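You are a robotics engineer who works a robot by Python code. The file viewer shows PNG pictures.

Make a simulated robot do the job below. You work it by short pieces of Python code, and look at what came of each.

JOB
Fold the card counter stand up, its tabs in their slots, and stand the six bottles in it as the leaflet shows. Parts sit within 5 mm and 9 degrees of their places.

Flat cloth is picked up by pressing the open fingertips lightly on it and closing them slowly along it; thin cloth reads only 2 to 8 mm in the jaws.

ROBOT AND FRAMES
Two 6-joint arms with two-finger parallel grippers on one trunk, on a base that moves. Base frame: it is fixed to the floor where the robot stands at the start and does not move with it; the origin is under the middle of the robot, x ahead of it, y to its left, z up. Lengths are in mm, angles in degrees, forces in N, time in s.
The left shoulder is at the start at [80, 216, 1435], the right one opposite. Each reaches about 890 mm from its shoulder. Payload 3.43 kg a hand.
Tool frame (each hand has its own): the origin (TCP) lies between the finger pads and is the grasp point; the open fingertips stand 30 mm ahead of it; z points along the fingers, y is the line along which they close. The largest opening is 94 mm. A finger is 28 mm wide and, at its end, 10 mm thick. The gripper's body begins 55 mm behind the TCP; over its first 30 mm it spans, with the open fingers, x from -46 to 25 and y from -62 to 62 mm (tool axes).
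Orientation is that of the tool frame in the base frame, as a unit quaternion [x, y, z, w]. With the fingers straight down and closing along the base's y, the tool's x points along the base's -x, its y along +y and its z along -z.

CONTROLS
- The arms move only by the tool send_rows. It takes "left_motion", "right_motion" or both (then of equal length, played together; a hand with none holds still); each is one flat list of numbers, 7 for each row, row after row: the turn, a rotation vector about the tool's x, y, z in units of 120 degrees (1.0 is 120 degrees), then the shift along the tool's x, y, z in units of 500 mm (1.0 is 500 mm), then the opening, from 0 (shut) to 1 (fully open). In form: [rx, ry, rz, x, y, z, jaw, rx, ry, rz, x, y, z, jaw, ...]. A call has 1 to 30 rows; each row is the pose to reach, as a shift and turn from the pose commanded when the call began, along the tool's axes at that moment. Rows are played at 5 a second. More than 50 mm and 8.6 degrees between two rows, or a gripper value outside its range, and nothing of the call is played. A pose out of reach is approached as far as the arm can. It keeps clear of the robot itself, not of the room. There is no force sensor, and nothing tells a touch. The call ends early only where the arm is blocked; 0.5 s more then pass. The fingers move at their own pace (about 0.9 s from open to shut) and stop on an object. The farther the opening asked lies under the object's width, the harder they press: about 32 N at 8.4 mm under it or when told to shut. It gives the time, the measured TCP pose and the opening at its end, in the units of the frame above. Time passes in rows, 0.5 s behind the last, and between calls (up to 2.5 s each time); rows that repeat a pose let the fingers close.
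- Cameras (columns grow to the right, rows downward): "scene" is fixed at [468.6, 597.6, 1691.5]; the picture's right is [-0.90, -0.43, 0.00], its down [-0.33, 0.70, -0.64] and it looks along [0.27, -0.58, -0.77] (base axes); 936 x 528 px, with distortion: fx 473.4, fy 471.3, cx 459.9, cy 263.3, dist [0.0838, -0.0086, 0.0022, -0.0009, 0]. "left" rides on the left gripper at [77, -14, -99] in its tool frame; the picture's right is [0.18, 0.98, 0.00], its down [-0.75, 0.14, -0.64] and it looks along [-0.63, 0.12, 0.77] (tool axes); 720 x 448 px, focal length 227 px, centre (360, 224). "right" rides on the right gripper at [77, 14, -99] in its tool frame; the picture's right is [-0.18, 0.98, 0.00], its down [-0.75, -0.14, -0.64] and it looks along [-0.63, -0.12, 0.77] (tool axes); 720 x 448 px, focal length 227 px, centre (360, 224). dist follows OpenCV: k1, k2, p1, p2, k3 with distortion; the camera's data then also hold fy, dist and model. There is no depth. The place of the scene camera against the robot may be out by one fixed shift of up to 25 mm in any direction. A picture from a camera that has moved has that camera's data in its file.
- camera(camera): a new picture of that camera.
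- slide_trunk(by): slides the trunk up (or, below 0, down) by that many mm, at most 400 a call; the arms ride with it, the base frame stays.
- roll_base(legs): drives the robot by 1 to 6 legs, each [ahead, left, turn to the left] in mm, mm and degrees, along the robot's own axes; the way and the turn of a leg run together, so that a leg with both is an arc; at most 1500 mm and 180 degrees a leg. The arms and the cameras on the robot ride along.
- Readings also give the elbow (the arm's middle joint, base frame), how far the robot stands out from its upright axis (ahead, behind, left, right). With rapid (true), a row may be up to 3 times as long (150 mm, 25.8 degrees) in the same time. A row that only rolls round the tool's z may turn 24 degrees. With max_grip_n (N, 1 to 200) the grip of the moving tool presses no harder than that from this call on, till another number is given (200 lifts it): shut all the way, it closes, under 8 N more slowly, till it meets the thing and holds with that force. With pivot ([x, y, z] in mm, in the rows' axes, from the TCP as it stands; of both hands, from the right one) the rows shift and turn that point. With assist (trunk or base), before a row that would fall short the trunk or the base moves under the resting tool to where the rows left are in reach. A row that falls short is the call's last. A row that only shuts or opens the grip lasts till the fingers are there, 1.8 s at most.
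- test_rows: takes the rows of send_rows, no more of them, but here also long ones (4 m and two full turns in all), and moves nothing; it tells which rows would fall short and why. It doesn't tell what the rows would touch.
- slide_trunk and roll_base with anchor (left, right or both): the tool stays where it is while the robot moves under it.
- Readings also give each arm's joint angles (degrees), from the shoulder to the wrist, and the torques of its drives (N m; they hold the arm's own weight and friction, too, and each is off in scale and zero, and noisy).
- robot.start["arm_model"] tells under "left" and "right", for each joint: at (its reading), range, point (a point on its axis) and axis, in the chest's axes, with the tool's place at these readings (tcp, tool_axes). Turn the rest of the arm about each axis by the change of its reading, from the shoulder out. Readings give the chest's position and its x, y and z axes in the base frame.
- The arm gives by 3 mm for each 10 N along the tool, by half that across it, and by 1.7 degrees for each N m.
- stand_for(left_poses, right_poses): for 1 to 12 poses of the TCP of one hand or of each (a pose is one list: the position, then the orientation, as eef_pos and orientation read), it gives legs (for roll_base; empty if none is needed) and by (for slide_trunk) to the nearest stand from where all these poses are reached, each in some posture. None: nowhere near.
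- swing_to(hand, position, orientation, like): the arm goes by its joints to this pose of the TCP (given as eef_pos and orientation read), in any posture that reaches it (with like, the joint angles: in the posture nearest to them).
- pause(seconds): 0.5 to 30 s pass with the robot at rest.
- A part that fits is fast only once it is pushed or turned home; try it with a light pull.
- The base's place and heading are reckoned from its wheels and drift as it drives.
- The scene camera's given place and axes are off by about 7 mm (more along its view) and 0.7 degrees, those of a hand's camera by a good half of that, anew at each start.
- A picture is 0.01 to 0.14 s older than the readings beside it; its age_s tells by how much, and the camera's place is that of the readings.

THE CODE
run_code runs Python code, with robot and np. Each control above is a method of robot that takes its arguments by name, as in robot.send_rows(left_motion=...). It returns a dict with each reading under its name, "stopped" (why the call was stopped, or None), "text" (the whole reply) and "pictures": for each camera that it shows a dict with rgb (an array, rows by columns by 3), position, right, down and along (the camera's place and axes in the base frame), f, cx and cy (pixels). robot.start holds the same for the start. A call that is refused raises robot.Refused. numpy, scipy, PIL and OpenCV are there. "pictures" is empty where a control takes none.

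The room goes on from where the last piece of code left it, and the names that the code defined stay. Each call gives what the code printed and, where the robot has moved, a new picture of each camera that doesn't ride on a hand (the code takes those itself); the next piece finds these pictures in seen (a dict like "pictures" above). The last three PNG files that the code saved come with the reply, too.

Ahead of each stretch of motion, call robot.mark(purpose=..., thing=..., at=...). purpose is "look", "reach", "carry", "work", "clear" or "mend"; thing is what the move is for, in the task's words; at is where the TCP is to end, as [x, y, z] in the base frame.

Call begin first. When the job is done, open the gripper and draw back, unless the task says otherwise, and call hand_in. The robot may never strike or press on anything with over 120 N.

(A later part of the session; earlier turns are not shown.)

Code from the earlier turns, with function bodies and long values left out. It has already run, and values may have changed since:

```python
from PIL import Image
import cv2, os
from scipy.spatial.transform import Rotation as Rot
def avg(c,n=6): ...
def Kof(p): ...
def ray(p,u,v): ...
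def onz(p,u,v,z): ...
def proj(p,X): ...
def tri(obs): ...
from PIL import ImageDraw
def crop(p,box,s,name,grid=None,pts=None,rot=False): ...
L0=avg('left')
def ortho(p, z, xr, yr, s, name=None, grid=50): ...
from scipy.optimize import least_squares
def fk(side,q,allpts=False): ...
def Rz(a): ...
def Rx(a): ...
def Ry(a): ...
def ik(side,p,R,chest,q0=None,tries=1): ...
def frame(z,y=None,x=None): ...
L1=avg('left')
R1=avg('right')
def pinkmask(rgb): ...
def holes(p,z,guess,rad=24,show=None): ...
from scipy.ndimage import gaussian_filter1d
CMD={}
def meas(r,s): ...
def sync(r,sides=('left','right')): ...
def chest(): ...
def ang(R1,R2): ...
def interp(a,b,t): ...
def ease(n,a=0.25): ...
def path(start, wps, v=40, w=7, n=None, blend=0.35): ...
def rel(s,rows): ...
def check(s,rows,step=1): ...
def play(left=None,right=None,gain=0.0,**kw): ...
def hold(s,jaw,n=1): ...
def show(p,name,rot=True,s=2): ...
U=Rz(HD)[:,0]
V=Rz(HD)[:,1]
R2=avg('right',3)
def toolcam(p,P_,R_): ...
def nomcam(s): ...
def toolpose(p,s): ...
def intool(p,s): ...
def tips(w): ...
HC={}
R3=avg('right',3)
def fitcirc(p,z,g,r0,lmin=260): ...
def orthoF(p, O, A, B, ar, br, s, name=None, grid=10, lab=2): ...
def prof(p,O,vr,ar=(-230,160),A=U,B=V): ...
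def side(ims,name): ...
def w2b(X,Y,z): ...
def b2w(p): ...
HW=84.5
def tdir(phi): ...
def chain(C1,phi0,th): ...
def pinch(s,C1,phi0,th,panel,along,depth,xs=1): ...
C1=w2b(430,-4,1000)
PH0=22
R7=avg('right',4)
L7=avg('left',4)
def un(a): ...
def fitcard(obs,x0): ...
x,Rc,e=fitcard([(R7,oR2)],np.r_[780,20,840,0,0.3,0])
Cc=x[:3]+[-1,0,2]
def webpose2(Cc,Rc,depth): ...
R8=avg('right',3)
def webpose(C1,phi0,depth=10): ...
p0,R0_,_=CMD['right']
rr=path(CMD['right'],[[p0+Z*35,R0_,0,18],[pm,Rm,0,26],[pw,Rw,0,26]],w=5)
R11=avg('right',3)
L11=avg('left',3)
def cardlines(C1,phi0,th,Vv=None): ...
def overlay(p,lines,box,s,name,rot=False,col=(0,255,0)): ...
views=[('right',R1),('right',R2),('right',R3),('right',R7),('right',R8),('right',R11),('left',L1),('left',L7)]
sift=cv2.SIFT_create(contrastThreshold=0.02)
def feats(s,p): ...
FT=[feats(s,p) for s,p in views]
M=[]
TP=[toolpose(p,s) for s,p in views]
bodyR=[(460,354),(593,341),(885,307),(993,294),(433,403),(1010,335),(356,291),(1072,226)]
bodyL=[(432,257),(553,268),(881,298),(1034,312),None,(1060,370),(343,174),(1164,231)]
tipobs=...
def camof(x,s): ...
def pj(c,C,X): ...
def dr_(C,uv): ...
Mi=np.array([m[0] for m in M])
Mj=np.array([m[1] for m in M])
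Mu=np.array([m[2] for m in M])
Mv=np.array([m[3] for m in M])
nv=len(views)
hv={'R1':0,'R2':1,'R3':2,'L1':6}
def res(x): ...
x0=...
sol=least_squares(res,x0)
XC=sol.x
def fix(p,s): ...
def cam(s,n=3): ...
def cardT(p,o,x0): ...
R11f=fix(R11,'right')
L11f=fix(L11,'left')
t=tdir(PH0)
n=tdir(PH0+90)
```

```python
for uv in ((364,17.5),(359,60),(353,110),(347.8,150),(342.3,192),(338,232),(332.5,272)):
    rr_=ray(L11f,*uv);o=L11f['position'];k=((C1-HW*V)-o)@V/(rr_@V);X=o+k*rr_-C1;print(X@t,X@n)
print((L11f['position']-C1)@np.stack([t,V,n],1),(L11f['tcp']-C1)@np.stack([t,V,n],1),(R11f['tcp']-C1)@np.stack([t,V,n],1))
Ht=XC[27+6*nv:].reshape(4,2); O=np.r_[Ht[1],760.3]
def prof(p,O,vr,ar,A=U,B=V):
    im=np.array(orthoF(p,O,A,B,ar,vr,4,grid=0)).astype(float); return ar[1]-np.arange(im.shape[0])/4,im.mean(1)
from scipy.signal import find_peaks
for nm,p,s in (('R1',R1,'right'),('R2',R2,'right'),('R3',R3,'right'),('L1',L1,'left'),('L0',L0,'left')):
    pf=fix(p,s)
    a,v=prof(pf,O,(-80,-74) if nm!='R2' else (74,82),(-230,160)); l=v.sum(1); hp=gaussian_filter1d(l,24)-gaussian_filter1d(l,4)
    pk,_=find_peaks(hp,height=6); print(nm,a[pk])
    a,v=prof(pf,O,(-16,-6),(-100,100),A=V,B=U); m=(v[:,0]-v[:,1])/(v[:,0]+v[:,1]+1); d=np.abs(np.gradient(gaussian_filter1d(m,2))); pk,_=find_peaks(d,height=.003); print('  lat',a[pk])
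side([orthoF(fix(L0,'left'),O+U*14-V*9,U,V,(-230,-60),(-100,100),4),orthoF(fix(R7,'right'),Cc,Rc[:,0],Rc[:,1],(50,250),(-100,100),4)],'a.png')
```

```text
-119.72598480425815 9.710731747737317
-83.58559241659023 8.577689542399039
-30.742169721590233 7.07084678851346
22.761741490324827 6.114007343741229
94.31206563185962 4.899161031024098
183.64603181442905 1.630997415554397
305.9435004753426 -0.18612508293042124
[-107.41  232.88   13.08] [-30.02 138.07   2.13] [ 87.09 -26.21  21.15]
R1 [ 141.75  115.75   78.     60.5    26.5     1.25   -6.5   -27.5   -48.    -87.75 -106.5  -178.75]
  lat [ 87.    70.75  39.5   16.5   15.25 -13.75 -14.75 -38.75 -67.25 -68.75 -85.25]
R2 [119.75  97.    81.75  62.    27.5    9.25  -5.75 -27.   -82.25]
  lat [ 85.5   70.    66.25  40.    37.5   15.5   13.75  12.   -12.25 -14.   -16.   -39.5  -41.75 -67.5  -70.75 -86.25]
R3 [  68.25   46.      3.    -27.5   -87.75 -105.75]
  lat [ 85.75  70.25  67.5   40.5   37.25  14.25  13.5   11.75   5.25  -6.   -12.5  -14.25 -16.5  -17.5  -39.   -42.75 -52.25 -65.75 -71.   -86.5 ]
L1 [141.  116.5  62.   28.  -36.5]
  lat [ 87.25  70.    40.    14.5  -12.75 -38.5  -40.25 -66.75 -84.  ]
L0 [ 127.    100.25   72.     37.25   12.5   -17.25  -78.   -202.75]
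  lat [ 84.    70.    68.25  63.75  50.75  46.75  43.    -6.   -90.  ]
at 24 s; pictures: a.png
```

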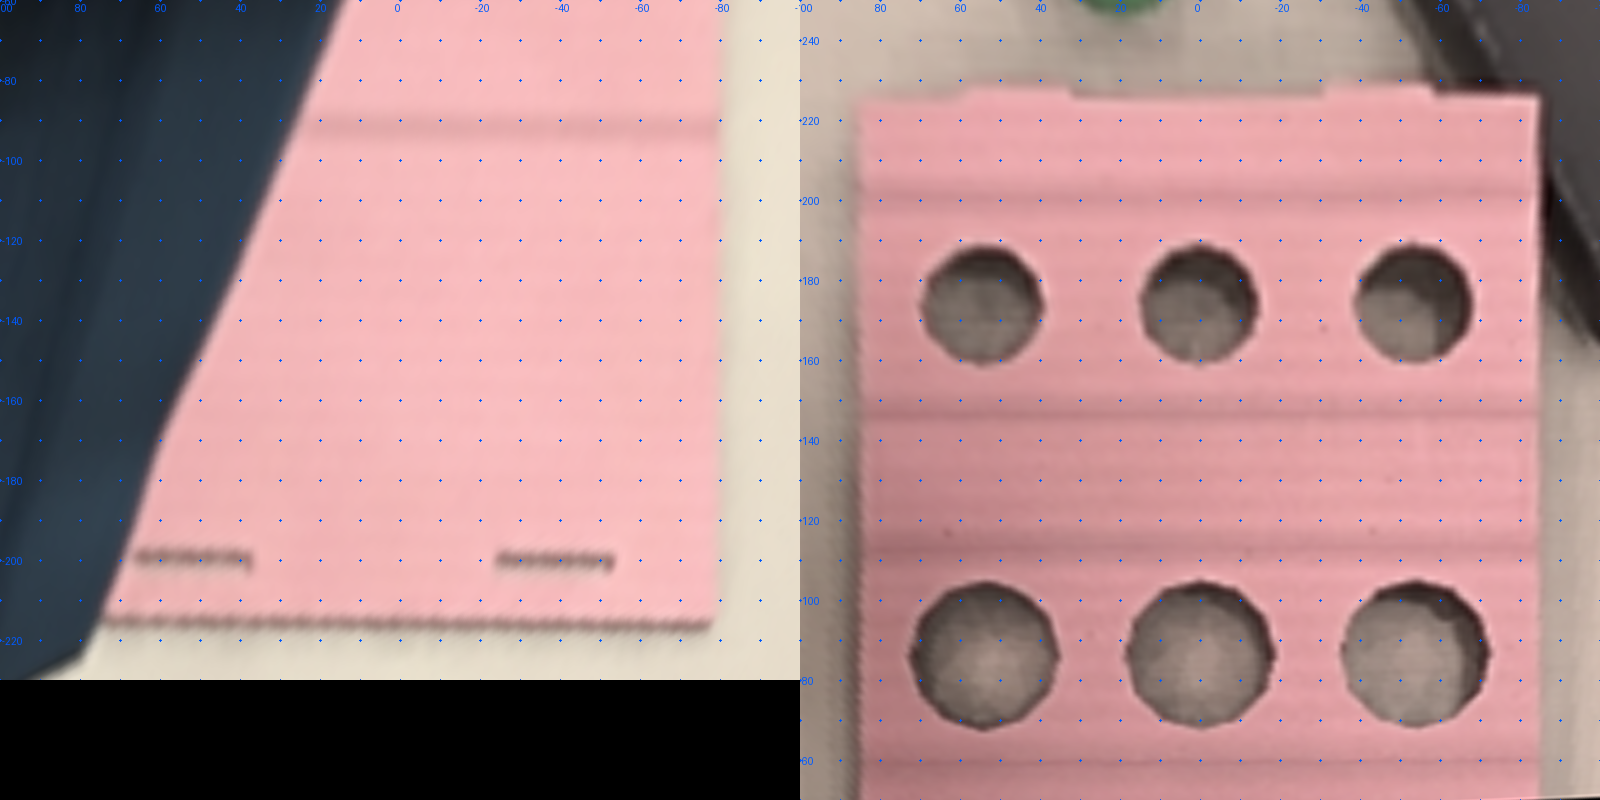

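```python
LEN=[124,60.5,54.6,34.4,54.5,25.1]; HW=85.7
C1=C1+n*3.4-t*0.3; PH0=20.8
CMD['left'][0]=0.5*(CMD['left'][0]+L11f['tcp'])
pl,Rl=pinch('left',C1,PH0,[0]*5,0,124-29,32,-1)
rl=path(CMD['left'],[[pl,Rl,26]],v=18)+[[pl,Rl,0]]*3
check('left',rl)
robot.mark(purpose='reach',thing='card counter stand',at=list(pl))
r=play(left=rl)
L12=cam('left');R12=cam('right')
show(L12,'a.png');show(R12,'b.png')
```

```text
left n 8 err 0.0 jump 2 min [  12.   -3.    0.   82.   87. -110.  -31.] max [  20.   -0.    0.   85.   88. -102.  -29.] end [  12.   -3.    0.   85.   88. -102.  -29.]
left t 26.1 [746.1  74.1 991.1] dp [-1.16 -0.96 -1.64] dr [0.2  0.17 0.03] jaw 6.4 q [12.1, -2.7, 0.0, 85.0, 88.3, -102.1, -28.5] tau [-0.66, 8.1, -0.15, 7.02, 1.32, -0.29, 0.12]
at 26 s; pictures: scene, a.png, b.png
```

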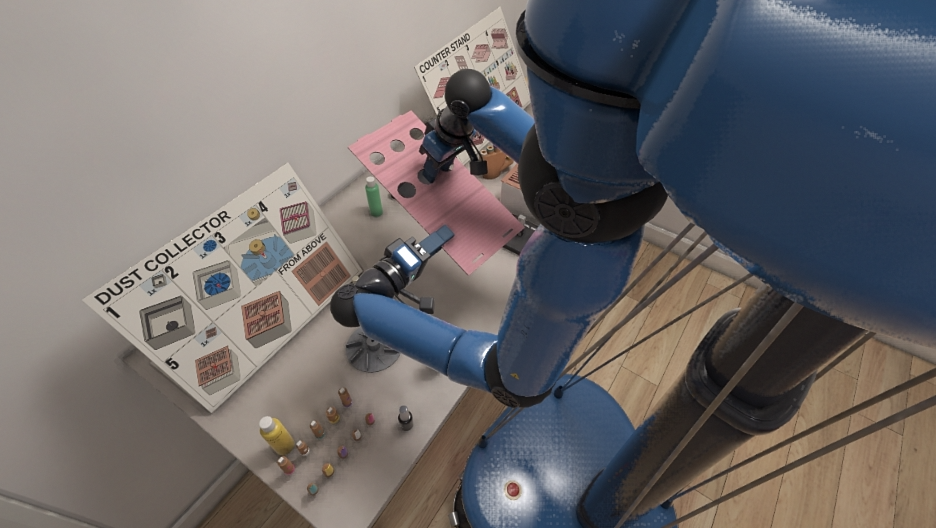

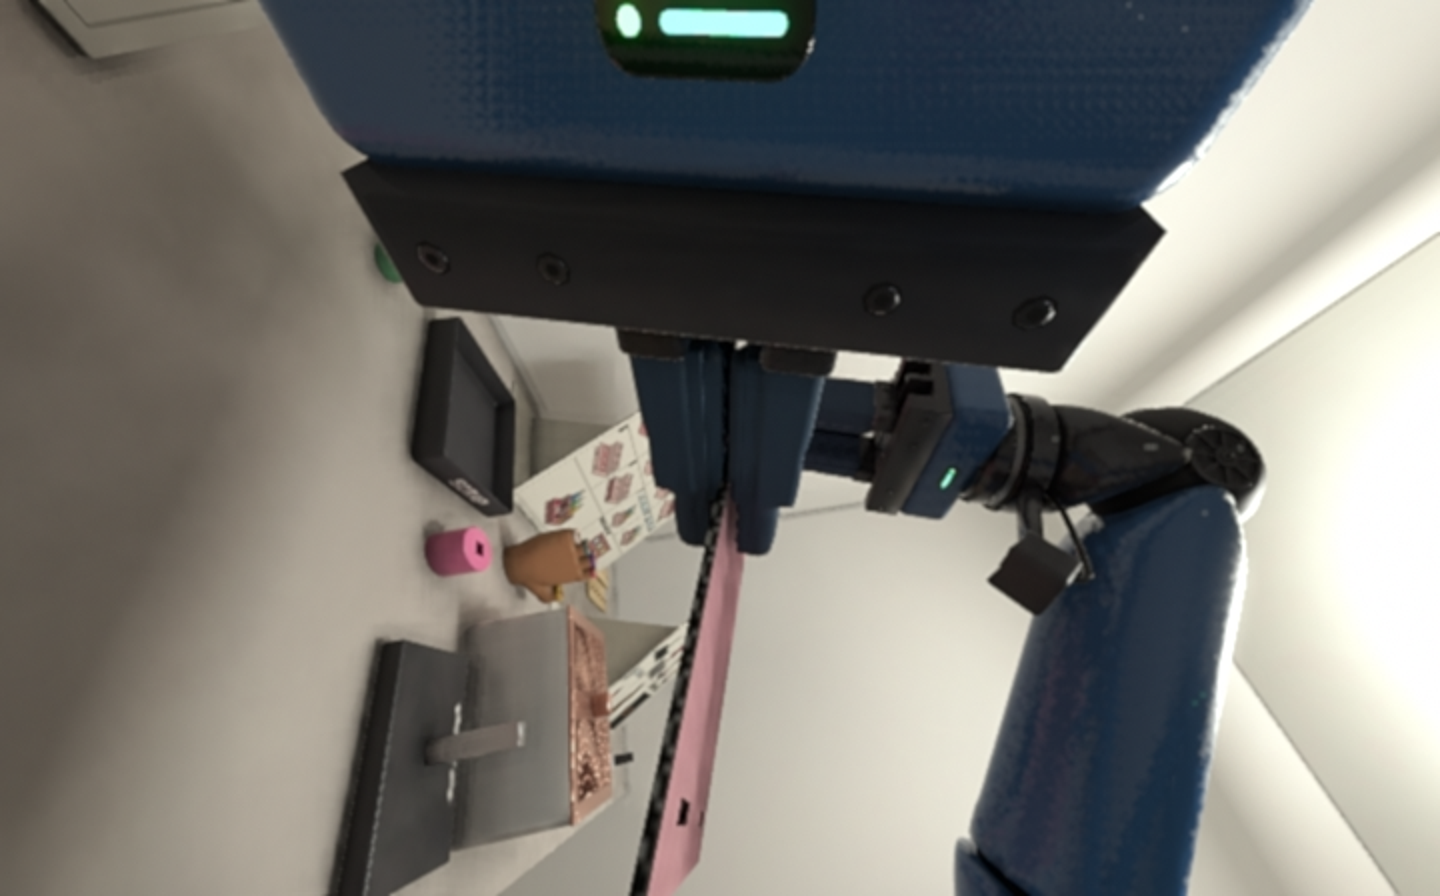

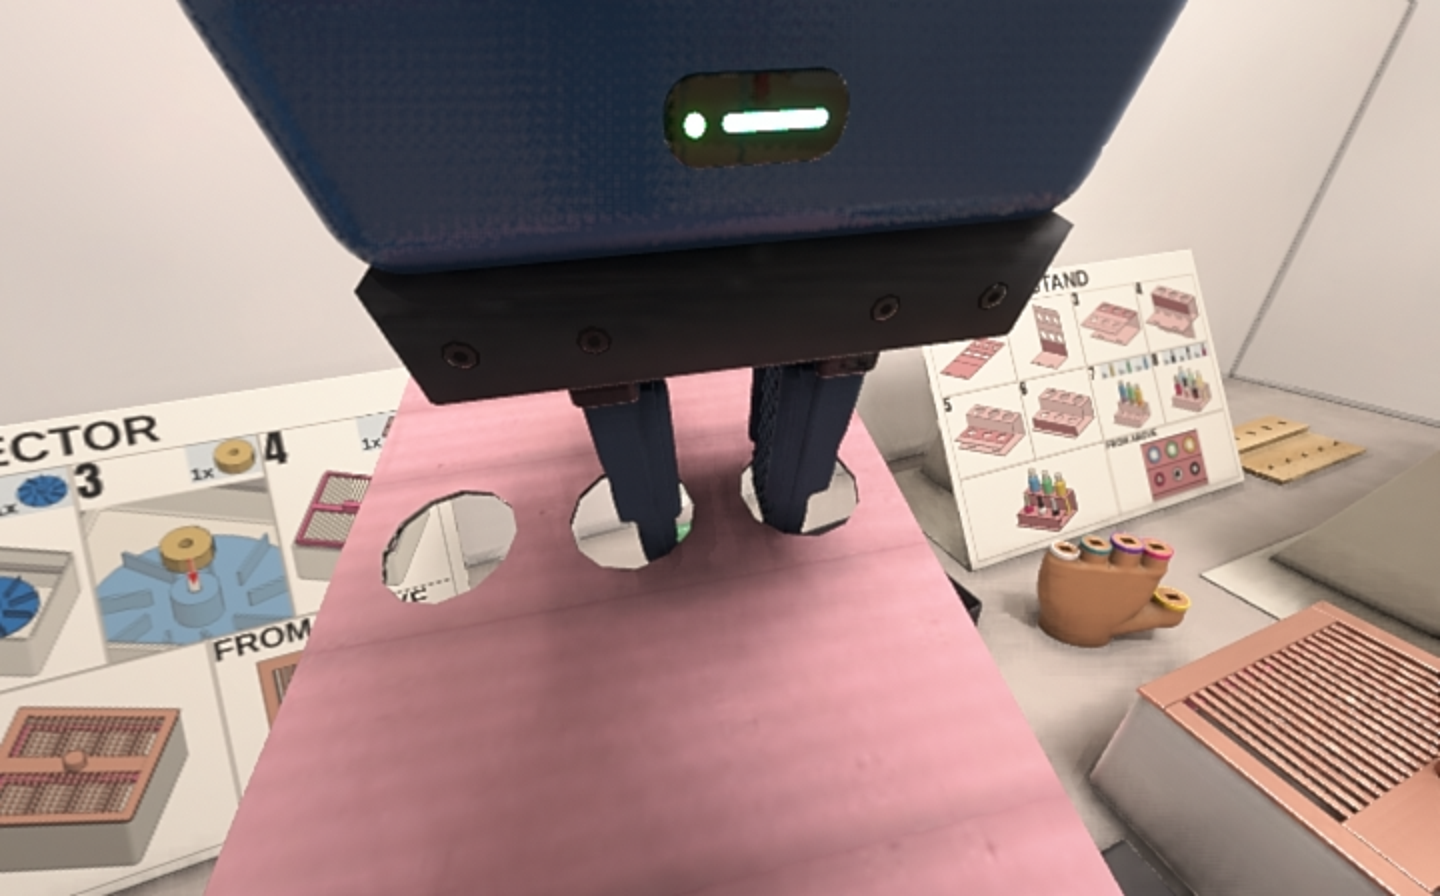

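```python
r=play(left=hold('left',0,1))
print(r['left_gripper_width'])
assert r['left_gripper_width']<3
p0,R0_,_=CMD['right']
t=tdir(PH0);n=tdir(PH0+90)
pe,Re=pinch('right',C1,PH0,[0]*5,3,17.6,-22,1)
def swingroll(R0_,Re,s,sgn):
    z0=R0_[:,2];z1=Re[:,2];ax=np.cross(z0,z1);a=np.arctan2(np.linalg.norm(ax),z0@z1);ax/=np.linalg.norm(ax)
    M=(Rot.from_rotvec(ax*a).as_matrix()@R0_).T@Re; roll=np.degrees(np.arctan2(M[1,0],M[0,0]))
    if sgn and roll*sgn<0: roll+=360*sgn
    return Rot.from_rotvec(ax*a*s).as_matrix()@R0_@Rz(roll*s)
for sgn in (1,-1):
    Rm=swingroll(R0_,Re,.5,sgn); print(sgn,Rm[:,0]@np.stack([t,V,n],1))
sgn=1 if swingroll(R0_,Re,.5,1)[:,0]@n>0 else -1
P_=lambda a,b,c: C1+a*t+b*V+c*n
wps=[[p0+n*30,R0_,44,14],[P_(95,-75,68),swingroll(R0_,Re,.25,sgn),40],[P_(108,-120,62),swingroll(R0_,Re,.5,sgn),36],[P_(122,-140,32),swingroll(R0_,Re,.75,sgn),32],[pe,Re,30]]
rr=hold('right',44,3)+path([p0,R0_,44],wps,w=8.2)
check('right',rr)
robot.mark(purpose='reach',thing='card counter stand',at=list(pinch('right',C1,PH0,[0]*5,3,17.6,20,1)[0]))
r=play(right=rr,max_grip_n=200)
L13=cam('left');R13=cam('right')
show(L13,'a.png');show(R13,'b.png')
```

```text
left t 26.4 [746.1  74.1 991.1] dp [-1.16 -0.96 -1.64] dr [0.2  0.17 0.03] jaw 6.4 q [12.1, -2.7, 0.0, 85.0, 88.3, -102.1, -28.5] tau [-0.4, 7.91, 0.0, 7.04, 1.38, -0.25, 0.11]
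6.4
Traceback (most recent call last):
  File "code33", line 4, in <module>
    assert r['left_gripper_width']<3
           ^^^^^^^^^^^^^^^^^^^^^^^^^
AssertionError
at 26 s; pictures: scene
```

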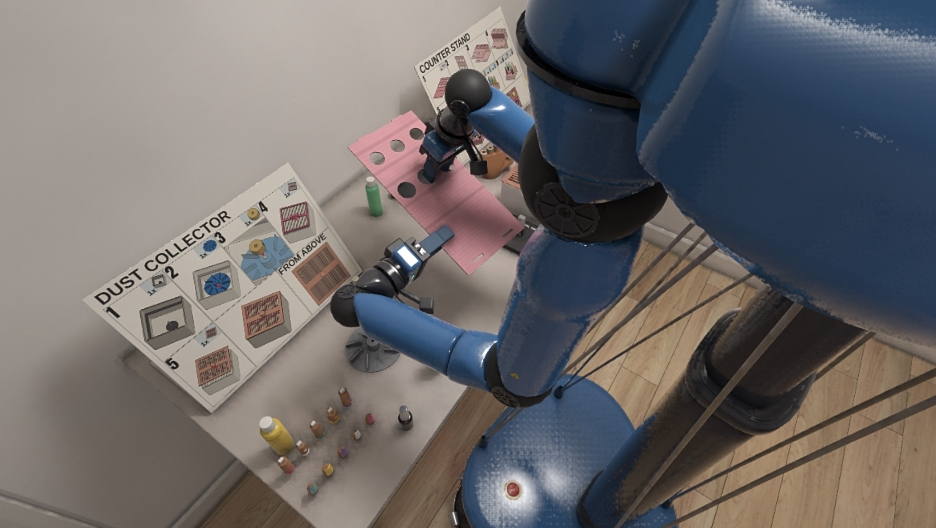

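```python
L12=cam('left',6)
g=dict(L12); g['rgb']=(255*(L12['rgb']/255.)**0.55).astype(np.uint8)
tt=L12['tcp']+np.array(tips(6.4))@L12['tR'].T
crop(g,(305,140,405,290),8,'a.png',5,pts=proj(L12,tt))
g=dict(L11); g['rgb']=(255*(L11['rgb']/255.)**0.55).astype(np.uint8)
crop(g,(270,140,450,295),7,'b.png',5)
g=fix(L0,'left'); g['rgb']=(255*(L0['rgb']/255.)**0.5).astype(np.uint8)
side([orthoF(g,g['tcp']+g['tR'][:,1]*47.5,g['tR'][:,2],g['tR'][:,0],(-60,40),(-25,25),8,grid=5),orthoF(g,g['tcp']+g['tR'][:,0]*14,g['tR'][:,2],g['tR'][:,1],(-60,40),(35,75),8,grid=5),orthoF(g,g['tcp']-g['tR'][:,0]*14,g['tR'][:,2],g['tR'][:,1],(-60,40),(35,75),8,grid=5)],'c.png')
```

```text
at 26 s; pictures: a.png, b.png, c.png
```

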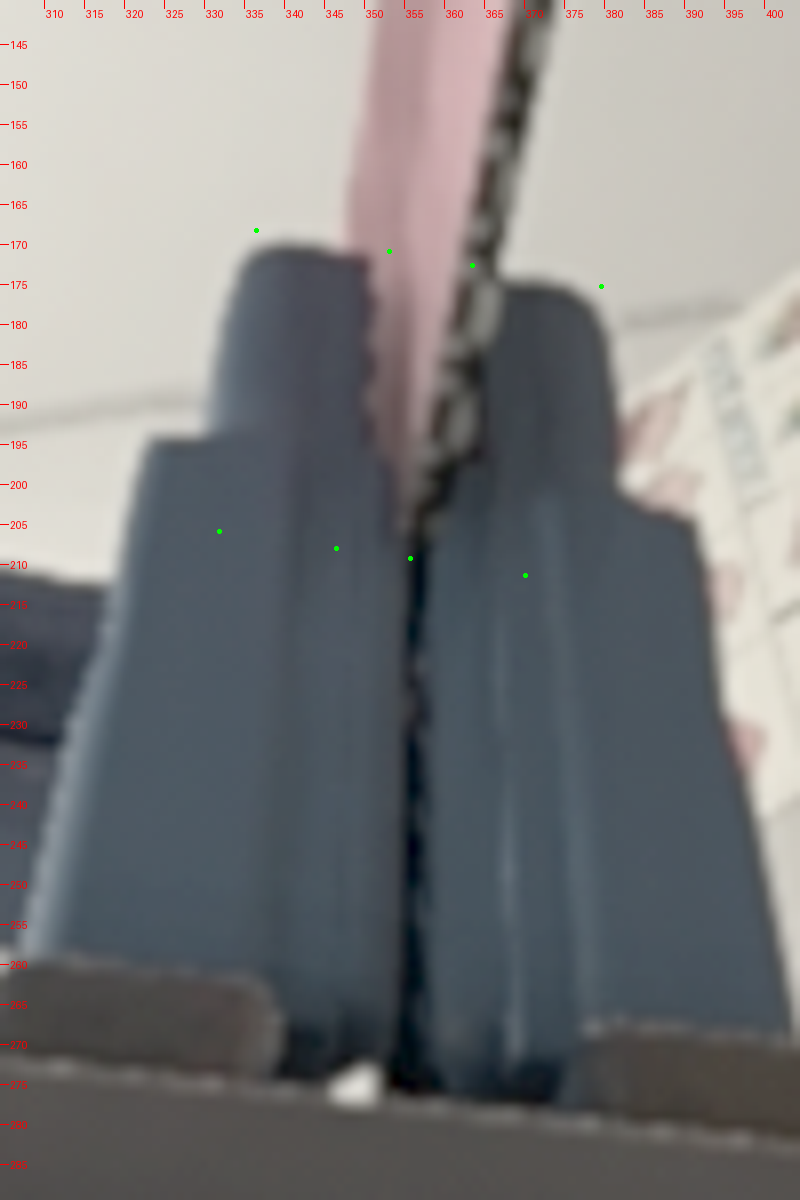

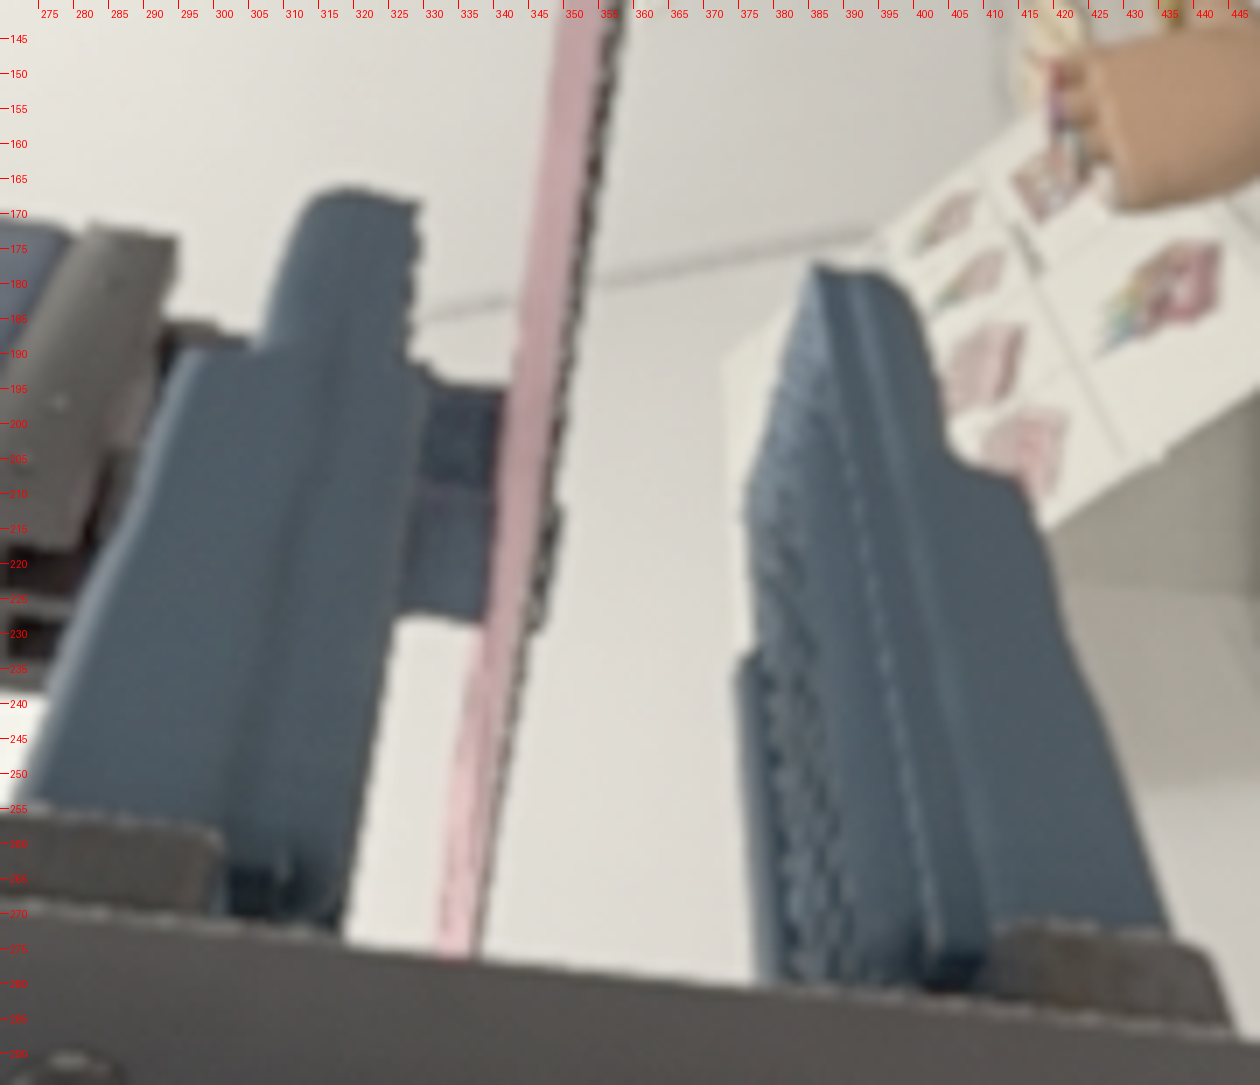

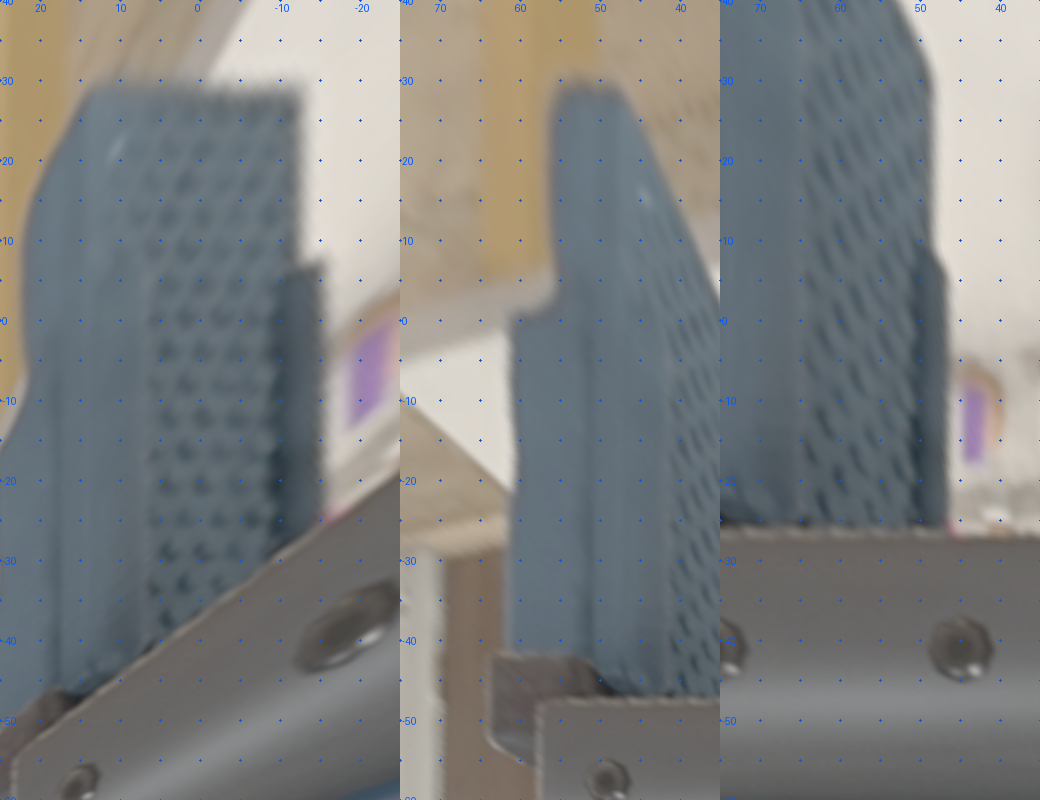

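```python
pl0=CMD['left'][0]
pl,Rl=pinch('left',C1,PH0,[0]*5,0,124-32,60,-1); pl=pl+n*0.5
rl=hold('left',18,2)+path([pl0,Rl,18],[[pl,Rl,18]],v=14)+[[pl,Rl,0]]*2
robot.mark(purpose='mend',thing='card counter stand',at=list(pl))
r=play(left=rl)
L12=cam('left');R12=cam('right')
show(L12,'a.png');show(R12,'b.png')
```

```text
left t 29.1 [734.7  48.5 991.7] dp [-1.42 -0.69 -0.44] dr [-0.01  0.11 -0.26] jaw 6.4 q [7.4, -3.7, 0.0, 85.8, 89.1, -97.7, -28.6] tau [0.15, 8.5, -0.06, 6.82, 1.31, -0.06, 0.15]
at 29 s; pictures: scene, a.png, b.png
```

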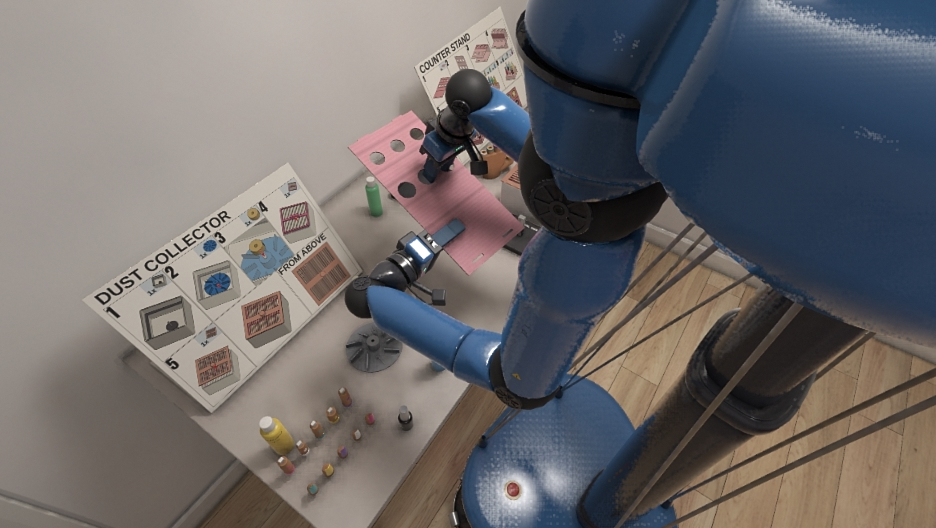

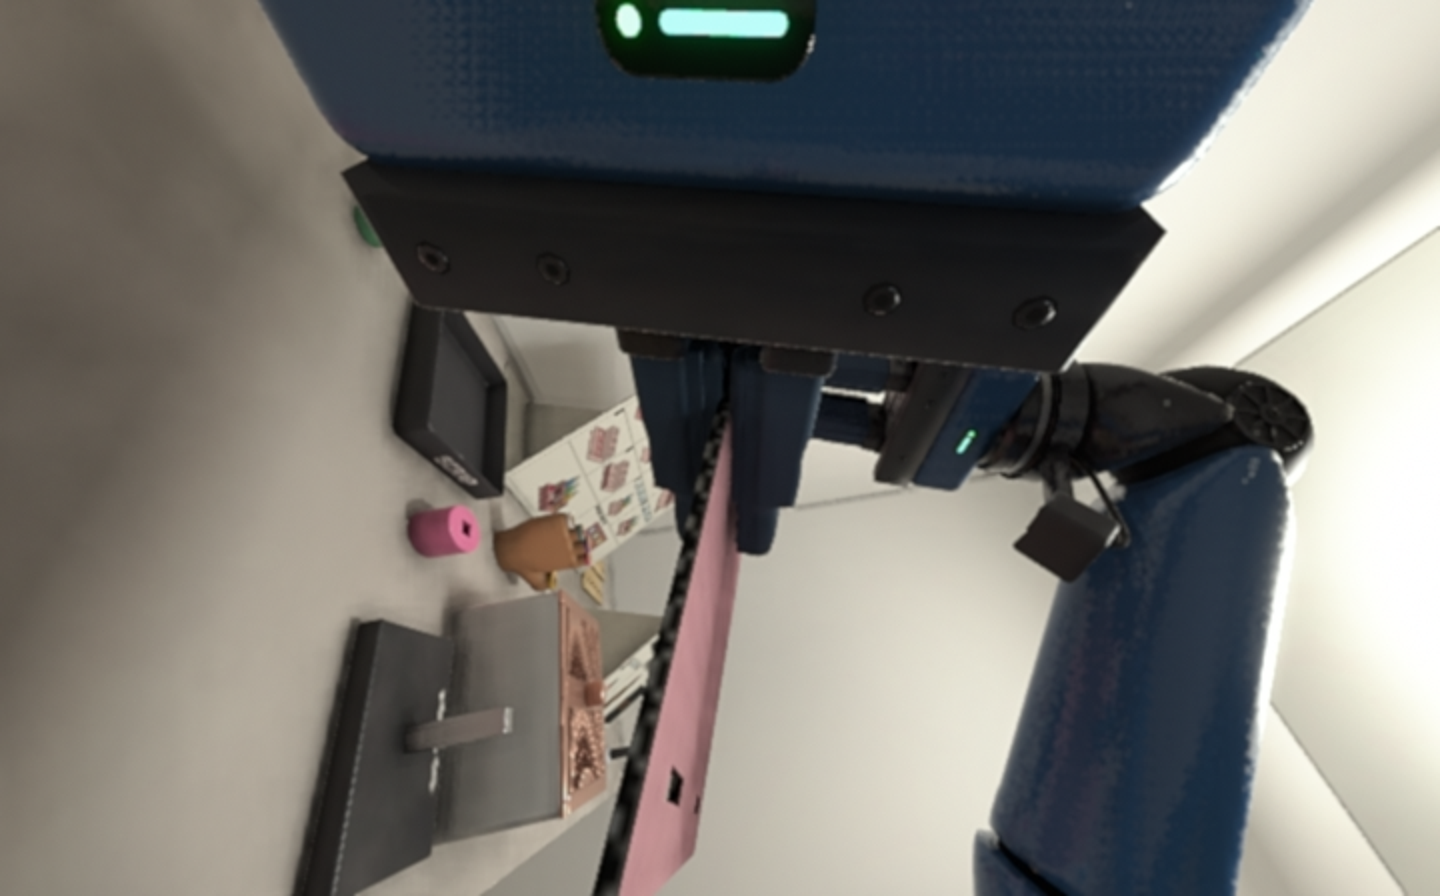

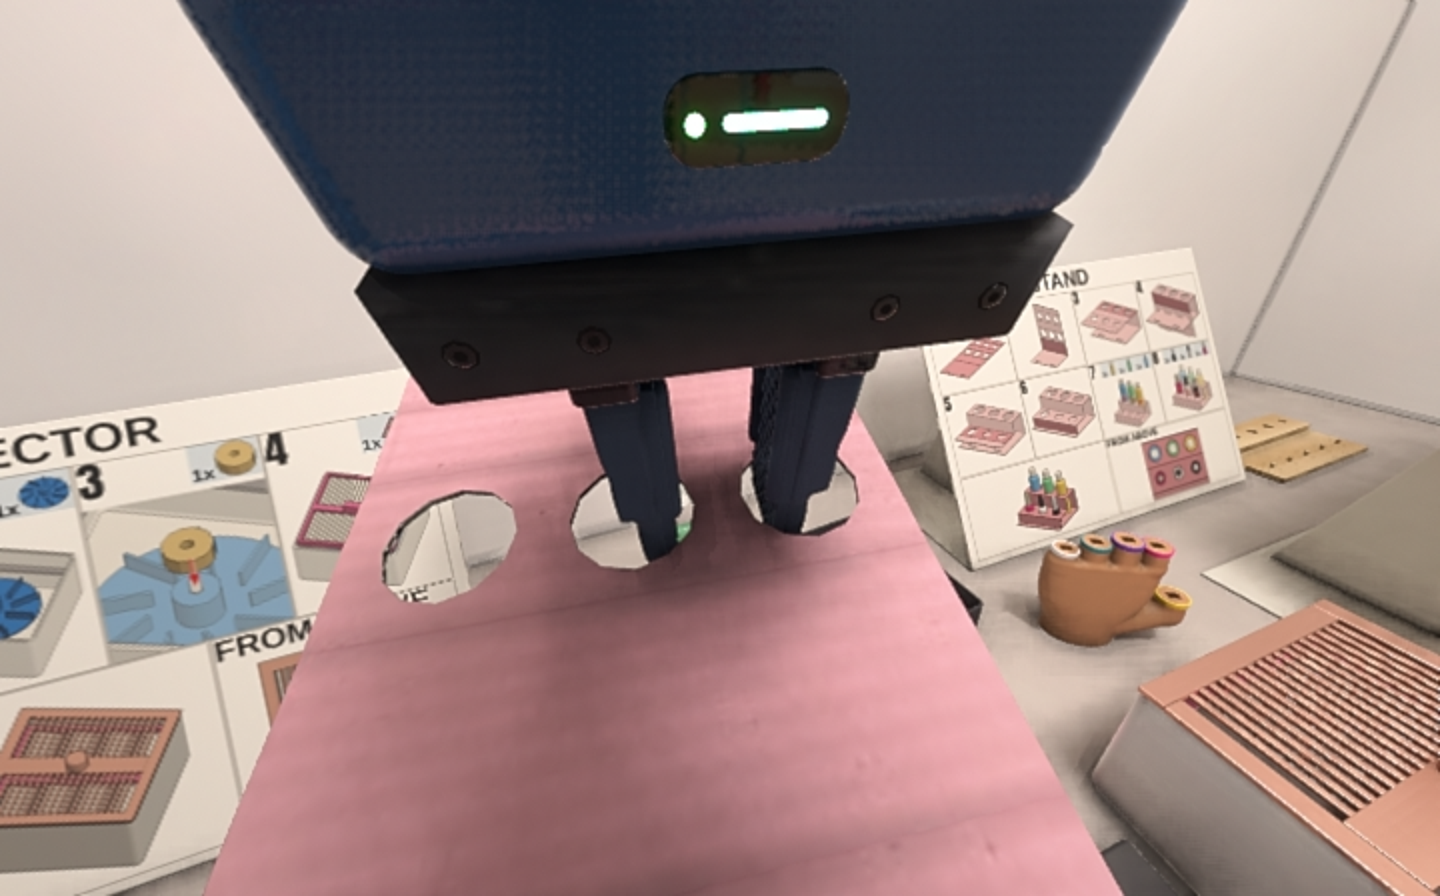

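```python
p0,R0_,_=CMD['right']
t=tdir(PH0);n=tdir(PH0+90)
pe,Re=pinch('right',C1,PH0,[0]*5,3,17.6,-22,1)
def swingroll(R0_,Re,s,sgn):
    z0=R0_[:,2];z1=Re[:,2];ax=np.cross(z0,z1);a=np.arctan2(np.linalg.norm(ax),z0@z1);ax/=np.linalg.norm(ax)
    M=(Rot.from_rotvec(ax*a).as_matrix()@R0_).T@Re; roll=np.degrees(np.arctan2(M[1,0],M[0,0]))
    if sgn and roll*sgn<0: roll+=360*sgn
    return Rot.from_rotvec(ax*a*s).as_matrix()@R0_@Rz(roll*s)
sgn=1 if swingroll(R0_,Re,.5,1)[:,0]@n>0 else -1
print(sgn,swingroll(R0_,Re,.5,sgn)[:,0]@np.stack([t,V,n],1))
P_=lambda a,b,c: C1+a*t+b*V+c*n
wps=[[p0+n*30,R0_,44,14],[P_(95,-75,68),swingroll(R0_,Re,.25,sgn),40],[P_(108,-120,62),swingroll(R0_,Re,.5,sgn),36],[P_(122,-142,34),swingroll(R0_,Re,.75,sgn),32],[pe,Re,30]]
rr=path([p0,R0_,44],wps,w=8.2)
assert check('right',rr)<1
robot.mark(purpose='reach',thing='card counter stand',at=list(pinch('right',C1,PH0,[0]*5,3,17.6,20,1)[0]))
play(right=hold('right',44,1),max_grip_n=200)
r=play(right=rr)
L13=cam('left');R13=cam('right')
show(L13,'a.png');show(R13,'b.png')
```

```text
1 [-0.    0.71  0.71]
right n 29 err 0.0 jump 6 min [ -29.   10.    0.   61.  -11. -111.   23.] max [  16.   23.    0.  124.   89. -103.  154.] end [  15.   23.    0.   61.   89. -105.  154.]
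right t 29.9 [ 812.5  -61.3 1050.2] dp [ 0.55 -0.66 -0.97] dr [ 0.08 -0.06 -0.13] jaw 43.6 q [-28.2, 12.4, 0.0, 112.7, -10.5, -105.1, 23.8] tau [-0.78, 13.7, -0.78, 6.74, -0.26, 0.45, 0.03]
right t 36.3 [ 827.2 -180.6 1050.3] dp [1.01 0.54 0.14] dr [-0.11 -0.2   0.07] jaw 30.9 q [15.2, 23.4, 0.0, 61.4, 88.4, -105.1, 153.6] tau [-0.57, 16.04, -0.85, 7.01, 1.08, 0.1, 0.04]
at 36 s; pictures: scene, a.png, b.png
```

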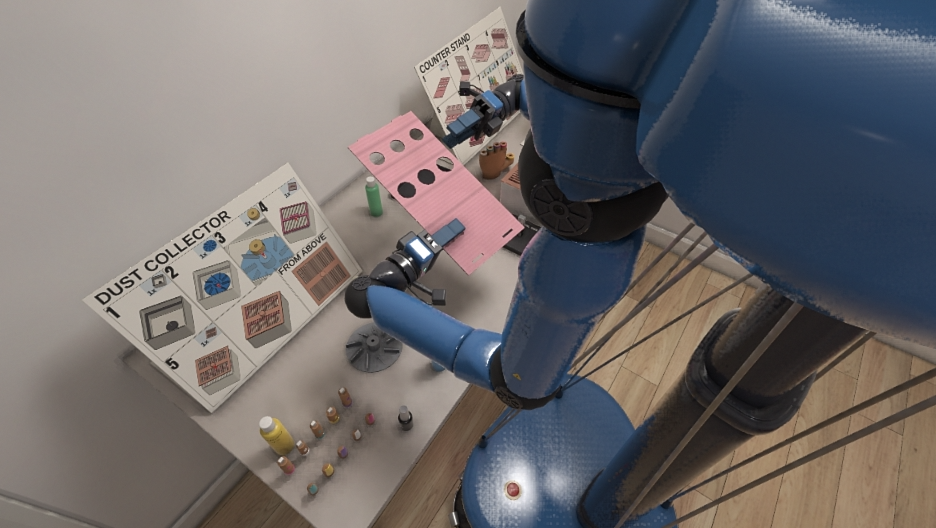

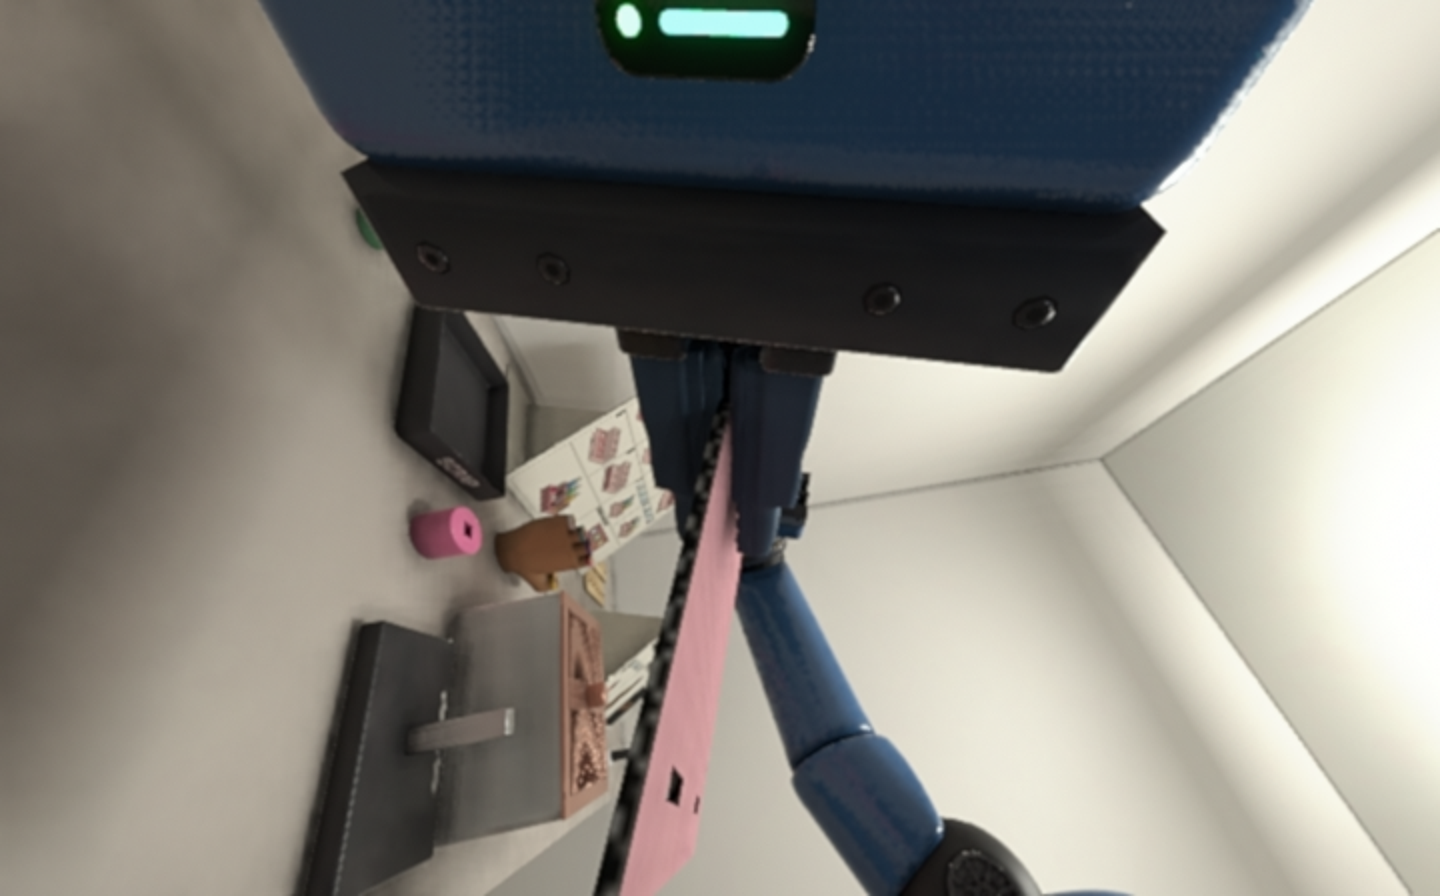

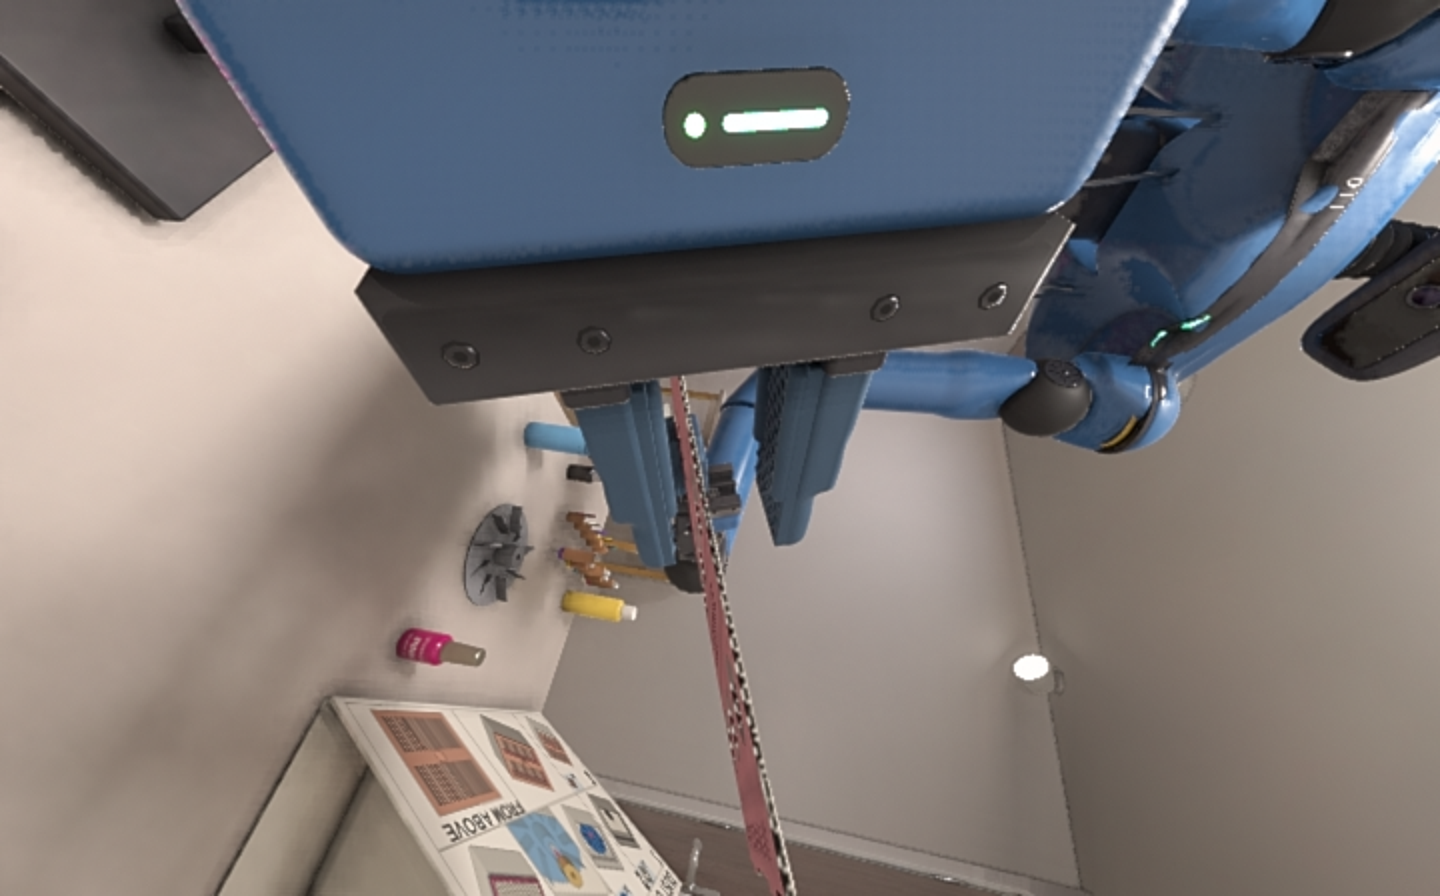

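```python
def profile(p,C1,phi0,sg,ar=(-140,240),nr=(-30,30),s=4,name=None,vv=None):
    # side view in the plane of one edge: right = +t of the base, up = +n
    t=tdir(phi0);n=tdir(phi0+90)
    return orthoF(p,C1+V*(sg*HW if vv is None else vv),n,-t,nr,(-ar[1],-ar[0]),s,name)
def stack(ims,name):
    H=sum(i.height for i in ims);W=max(i.width for i in ims);o=Image.new('RGB',(W,H));y=0
    for i in ims:o.paste(i,(0,y));y+=i.height
    o.save(name)
stack([profile(R13,C1,PH0,-1,(0,240),s=6),profile(R13,C1,PH0,1,(0,240),s=6),profile(L13,C1,PH0,1,(-140,0),(-15,15),s=6),profile(L13,C1,PH0,-1,(-140,0),(-15,15),s=6)],'a.png')
B=np.stack([t,V,n],1)
print((R13['position']-C1)@B,(R13['tcp']-C1)@B,(L13['position']-C1)@B,(L13['tcp']-C1)@B)
orthoF(L13,C1+n*1,t,V,(-140,0),(-100,100),5,'b.png')
```

```text
[ 210.93 -241.3   -13.88] [ 132.22 -138.53   -0.38] [-110.29  151.9    10.88] [-33.42  56.73  -0.6 ]
at 36 s; pictures: a.png, b.png
```

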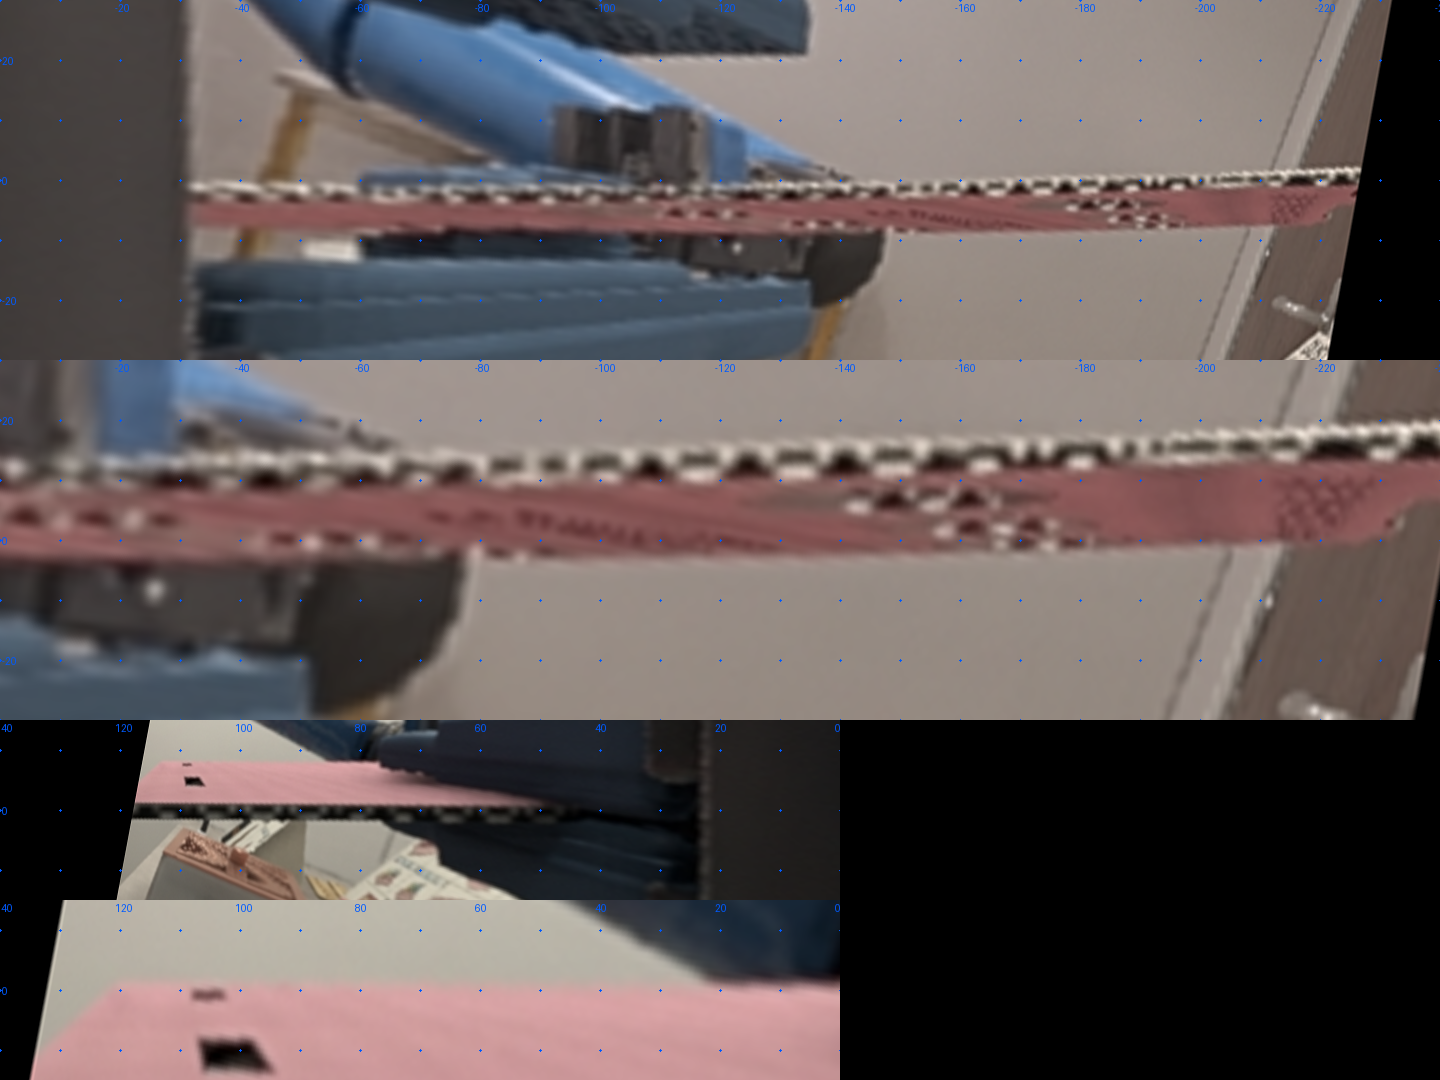

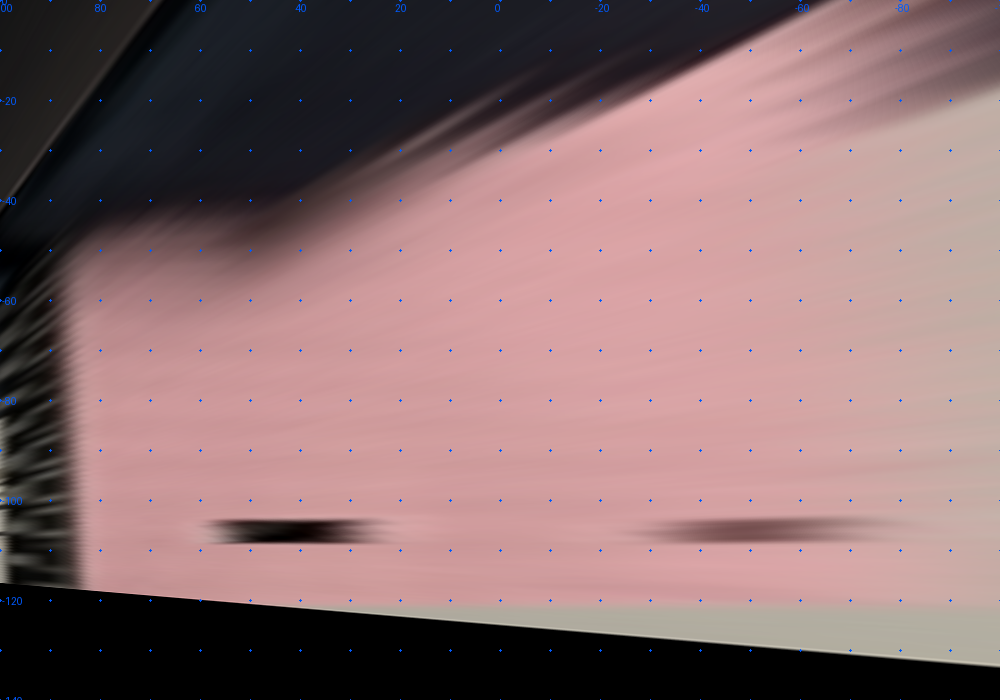

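```python
pr,Rr=pinch('right',C1+t*0.8-n*1.0,PH0,[0]*5,3,17.6,20,1)
rr=path(CMD['right'],[[pr,Rr,22]],v=16)+[[pr,Rr,0]]*3
r=play(right=rr)
L14=cam('left');R14=cam('right')
stack([profile(R14,C1,PH0,-1,(0,240),s=6),profile(R14,C1,PH0,1,(0,240),s=6)],'a.png')
print((R14['tcp']-C1)@B,(L14['tcp']-C1)@B)
S14=avg('scene');crop(S14,(340,90,540,290),6,'b.png',10)
```

```text
right t 38.5 [ 839.7 -139.5 1049.2] dp [ 0.04  1.85 -0.31] dr [-0.17  0.07  0.14] jaw 2.1 q [10.4, 21.8, 0.0, 63.5, 89.0, -100.4, 154.3] tau [-0.45, 16.55, -0.86, 7.21, 1.12, 0.02, 0.02]
[133.   -95.46  -2.75] [-33.33  56.75  -0.6 ]
at 39 s; pictures: scene, a.png, b.png
```

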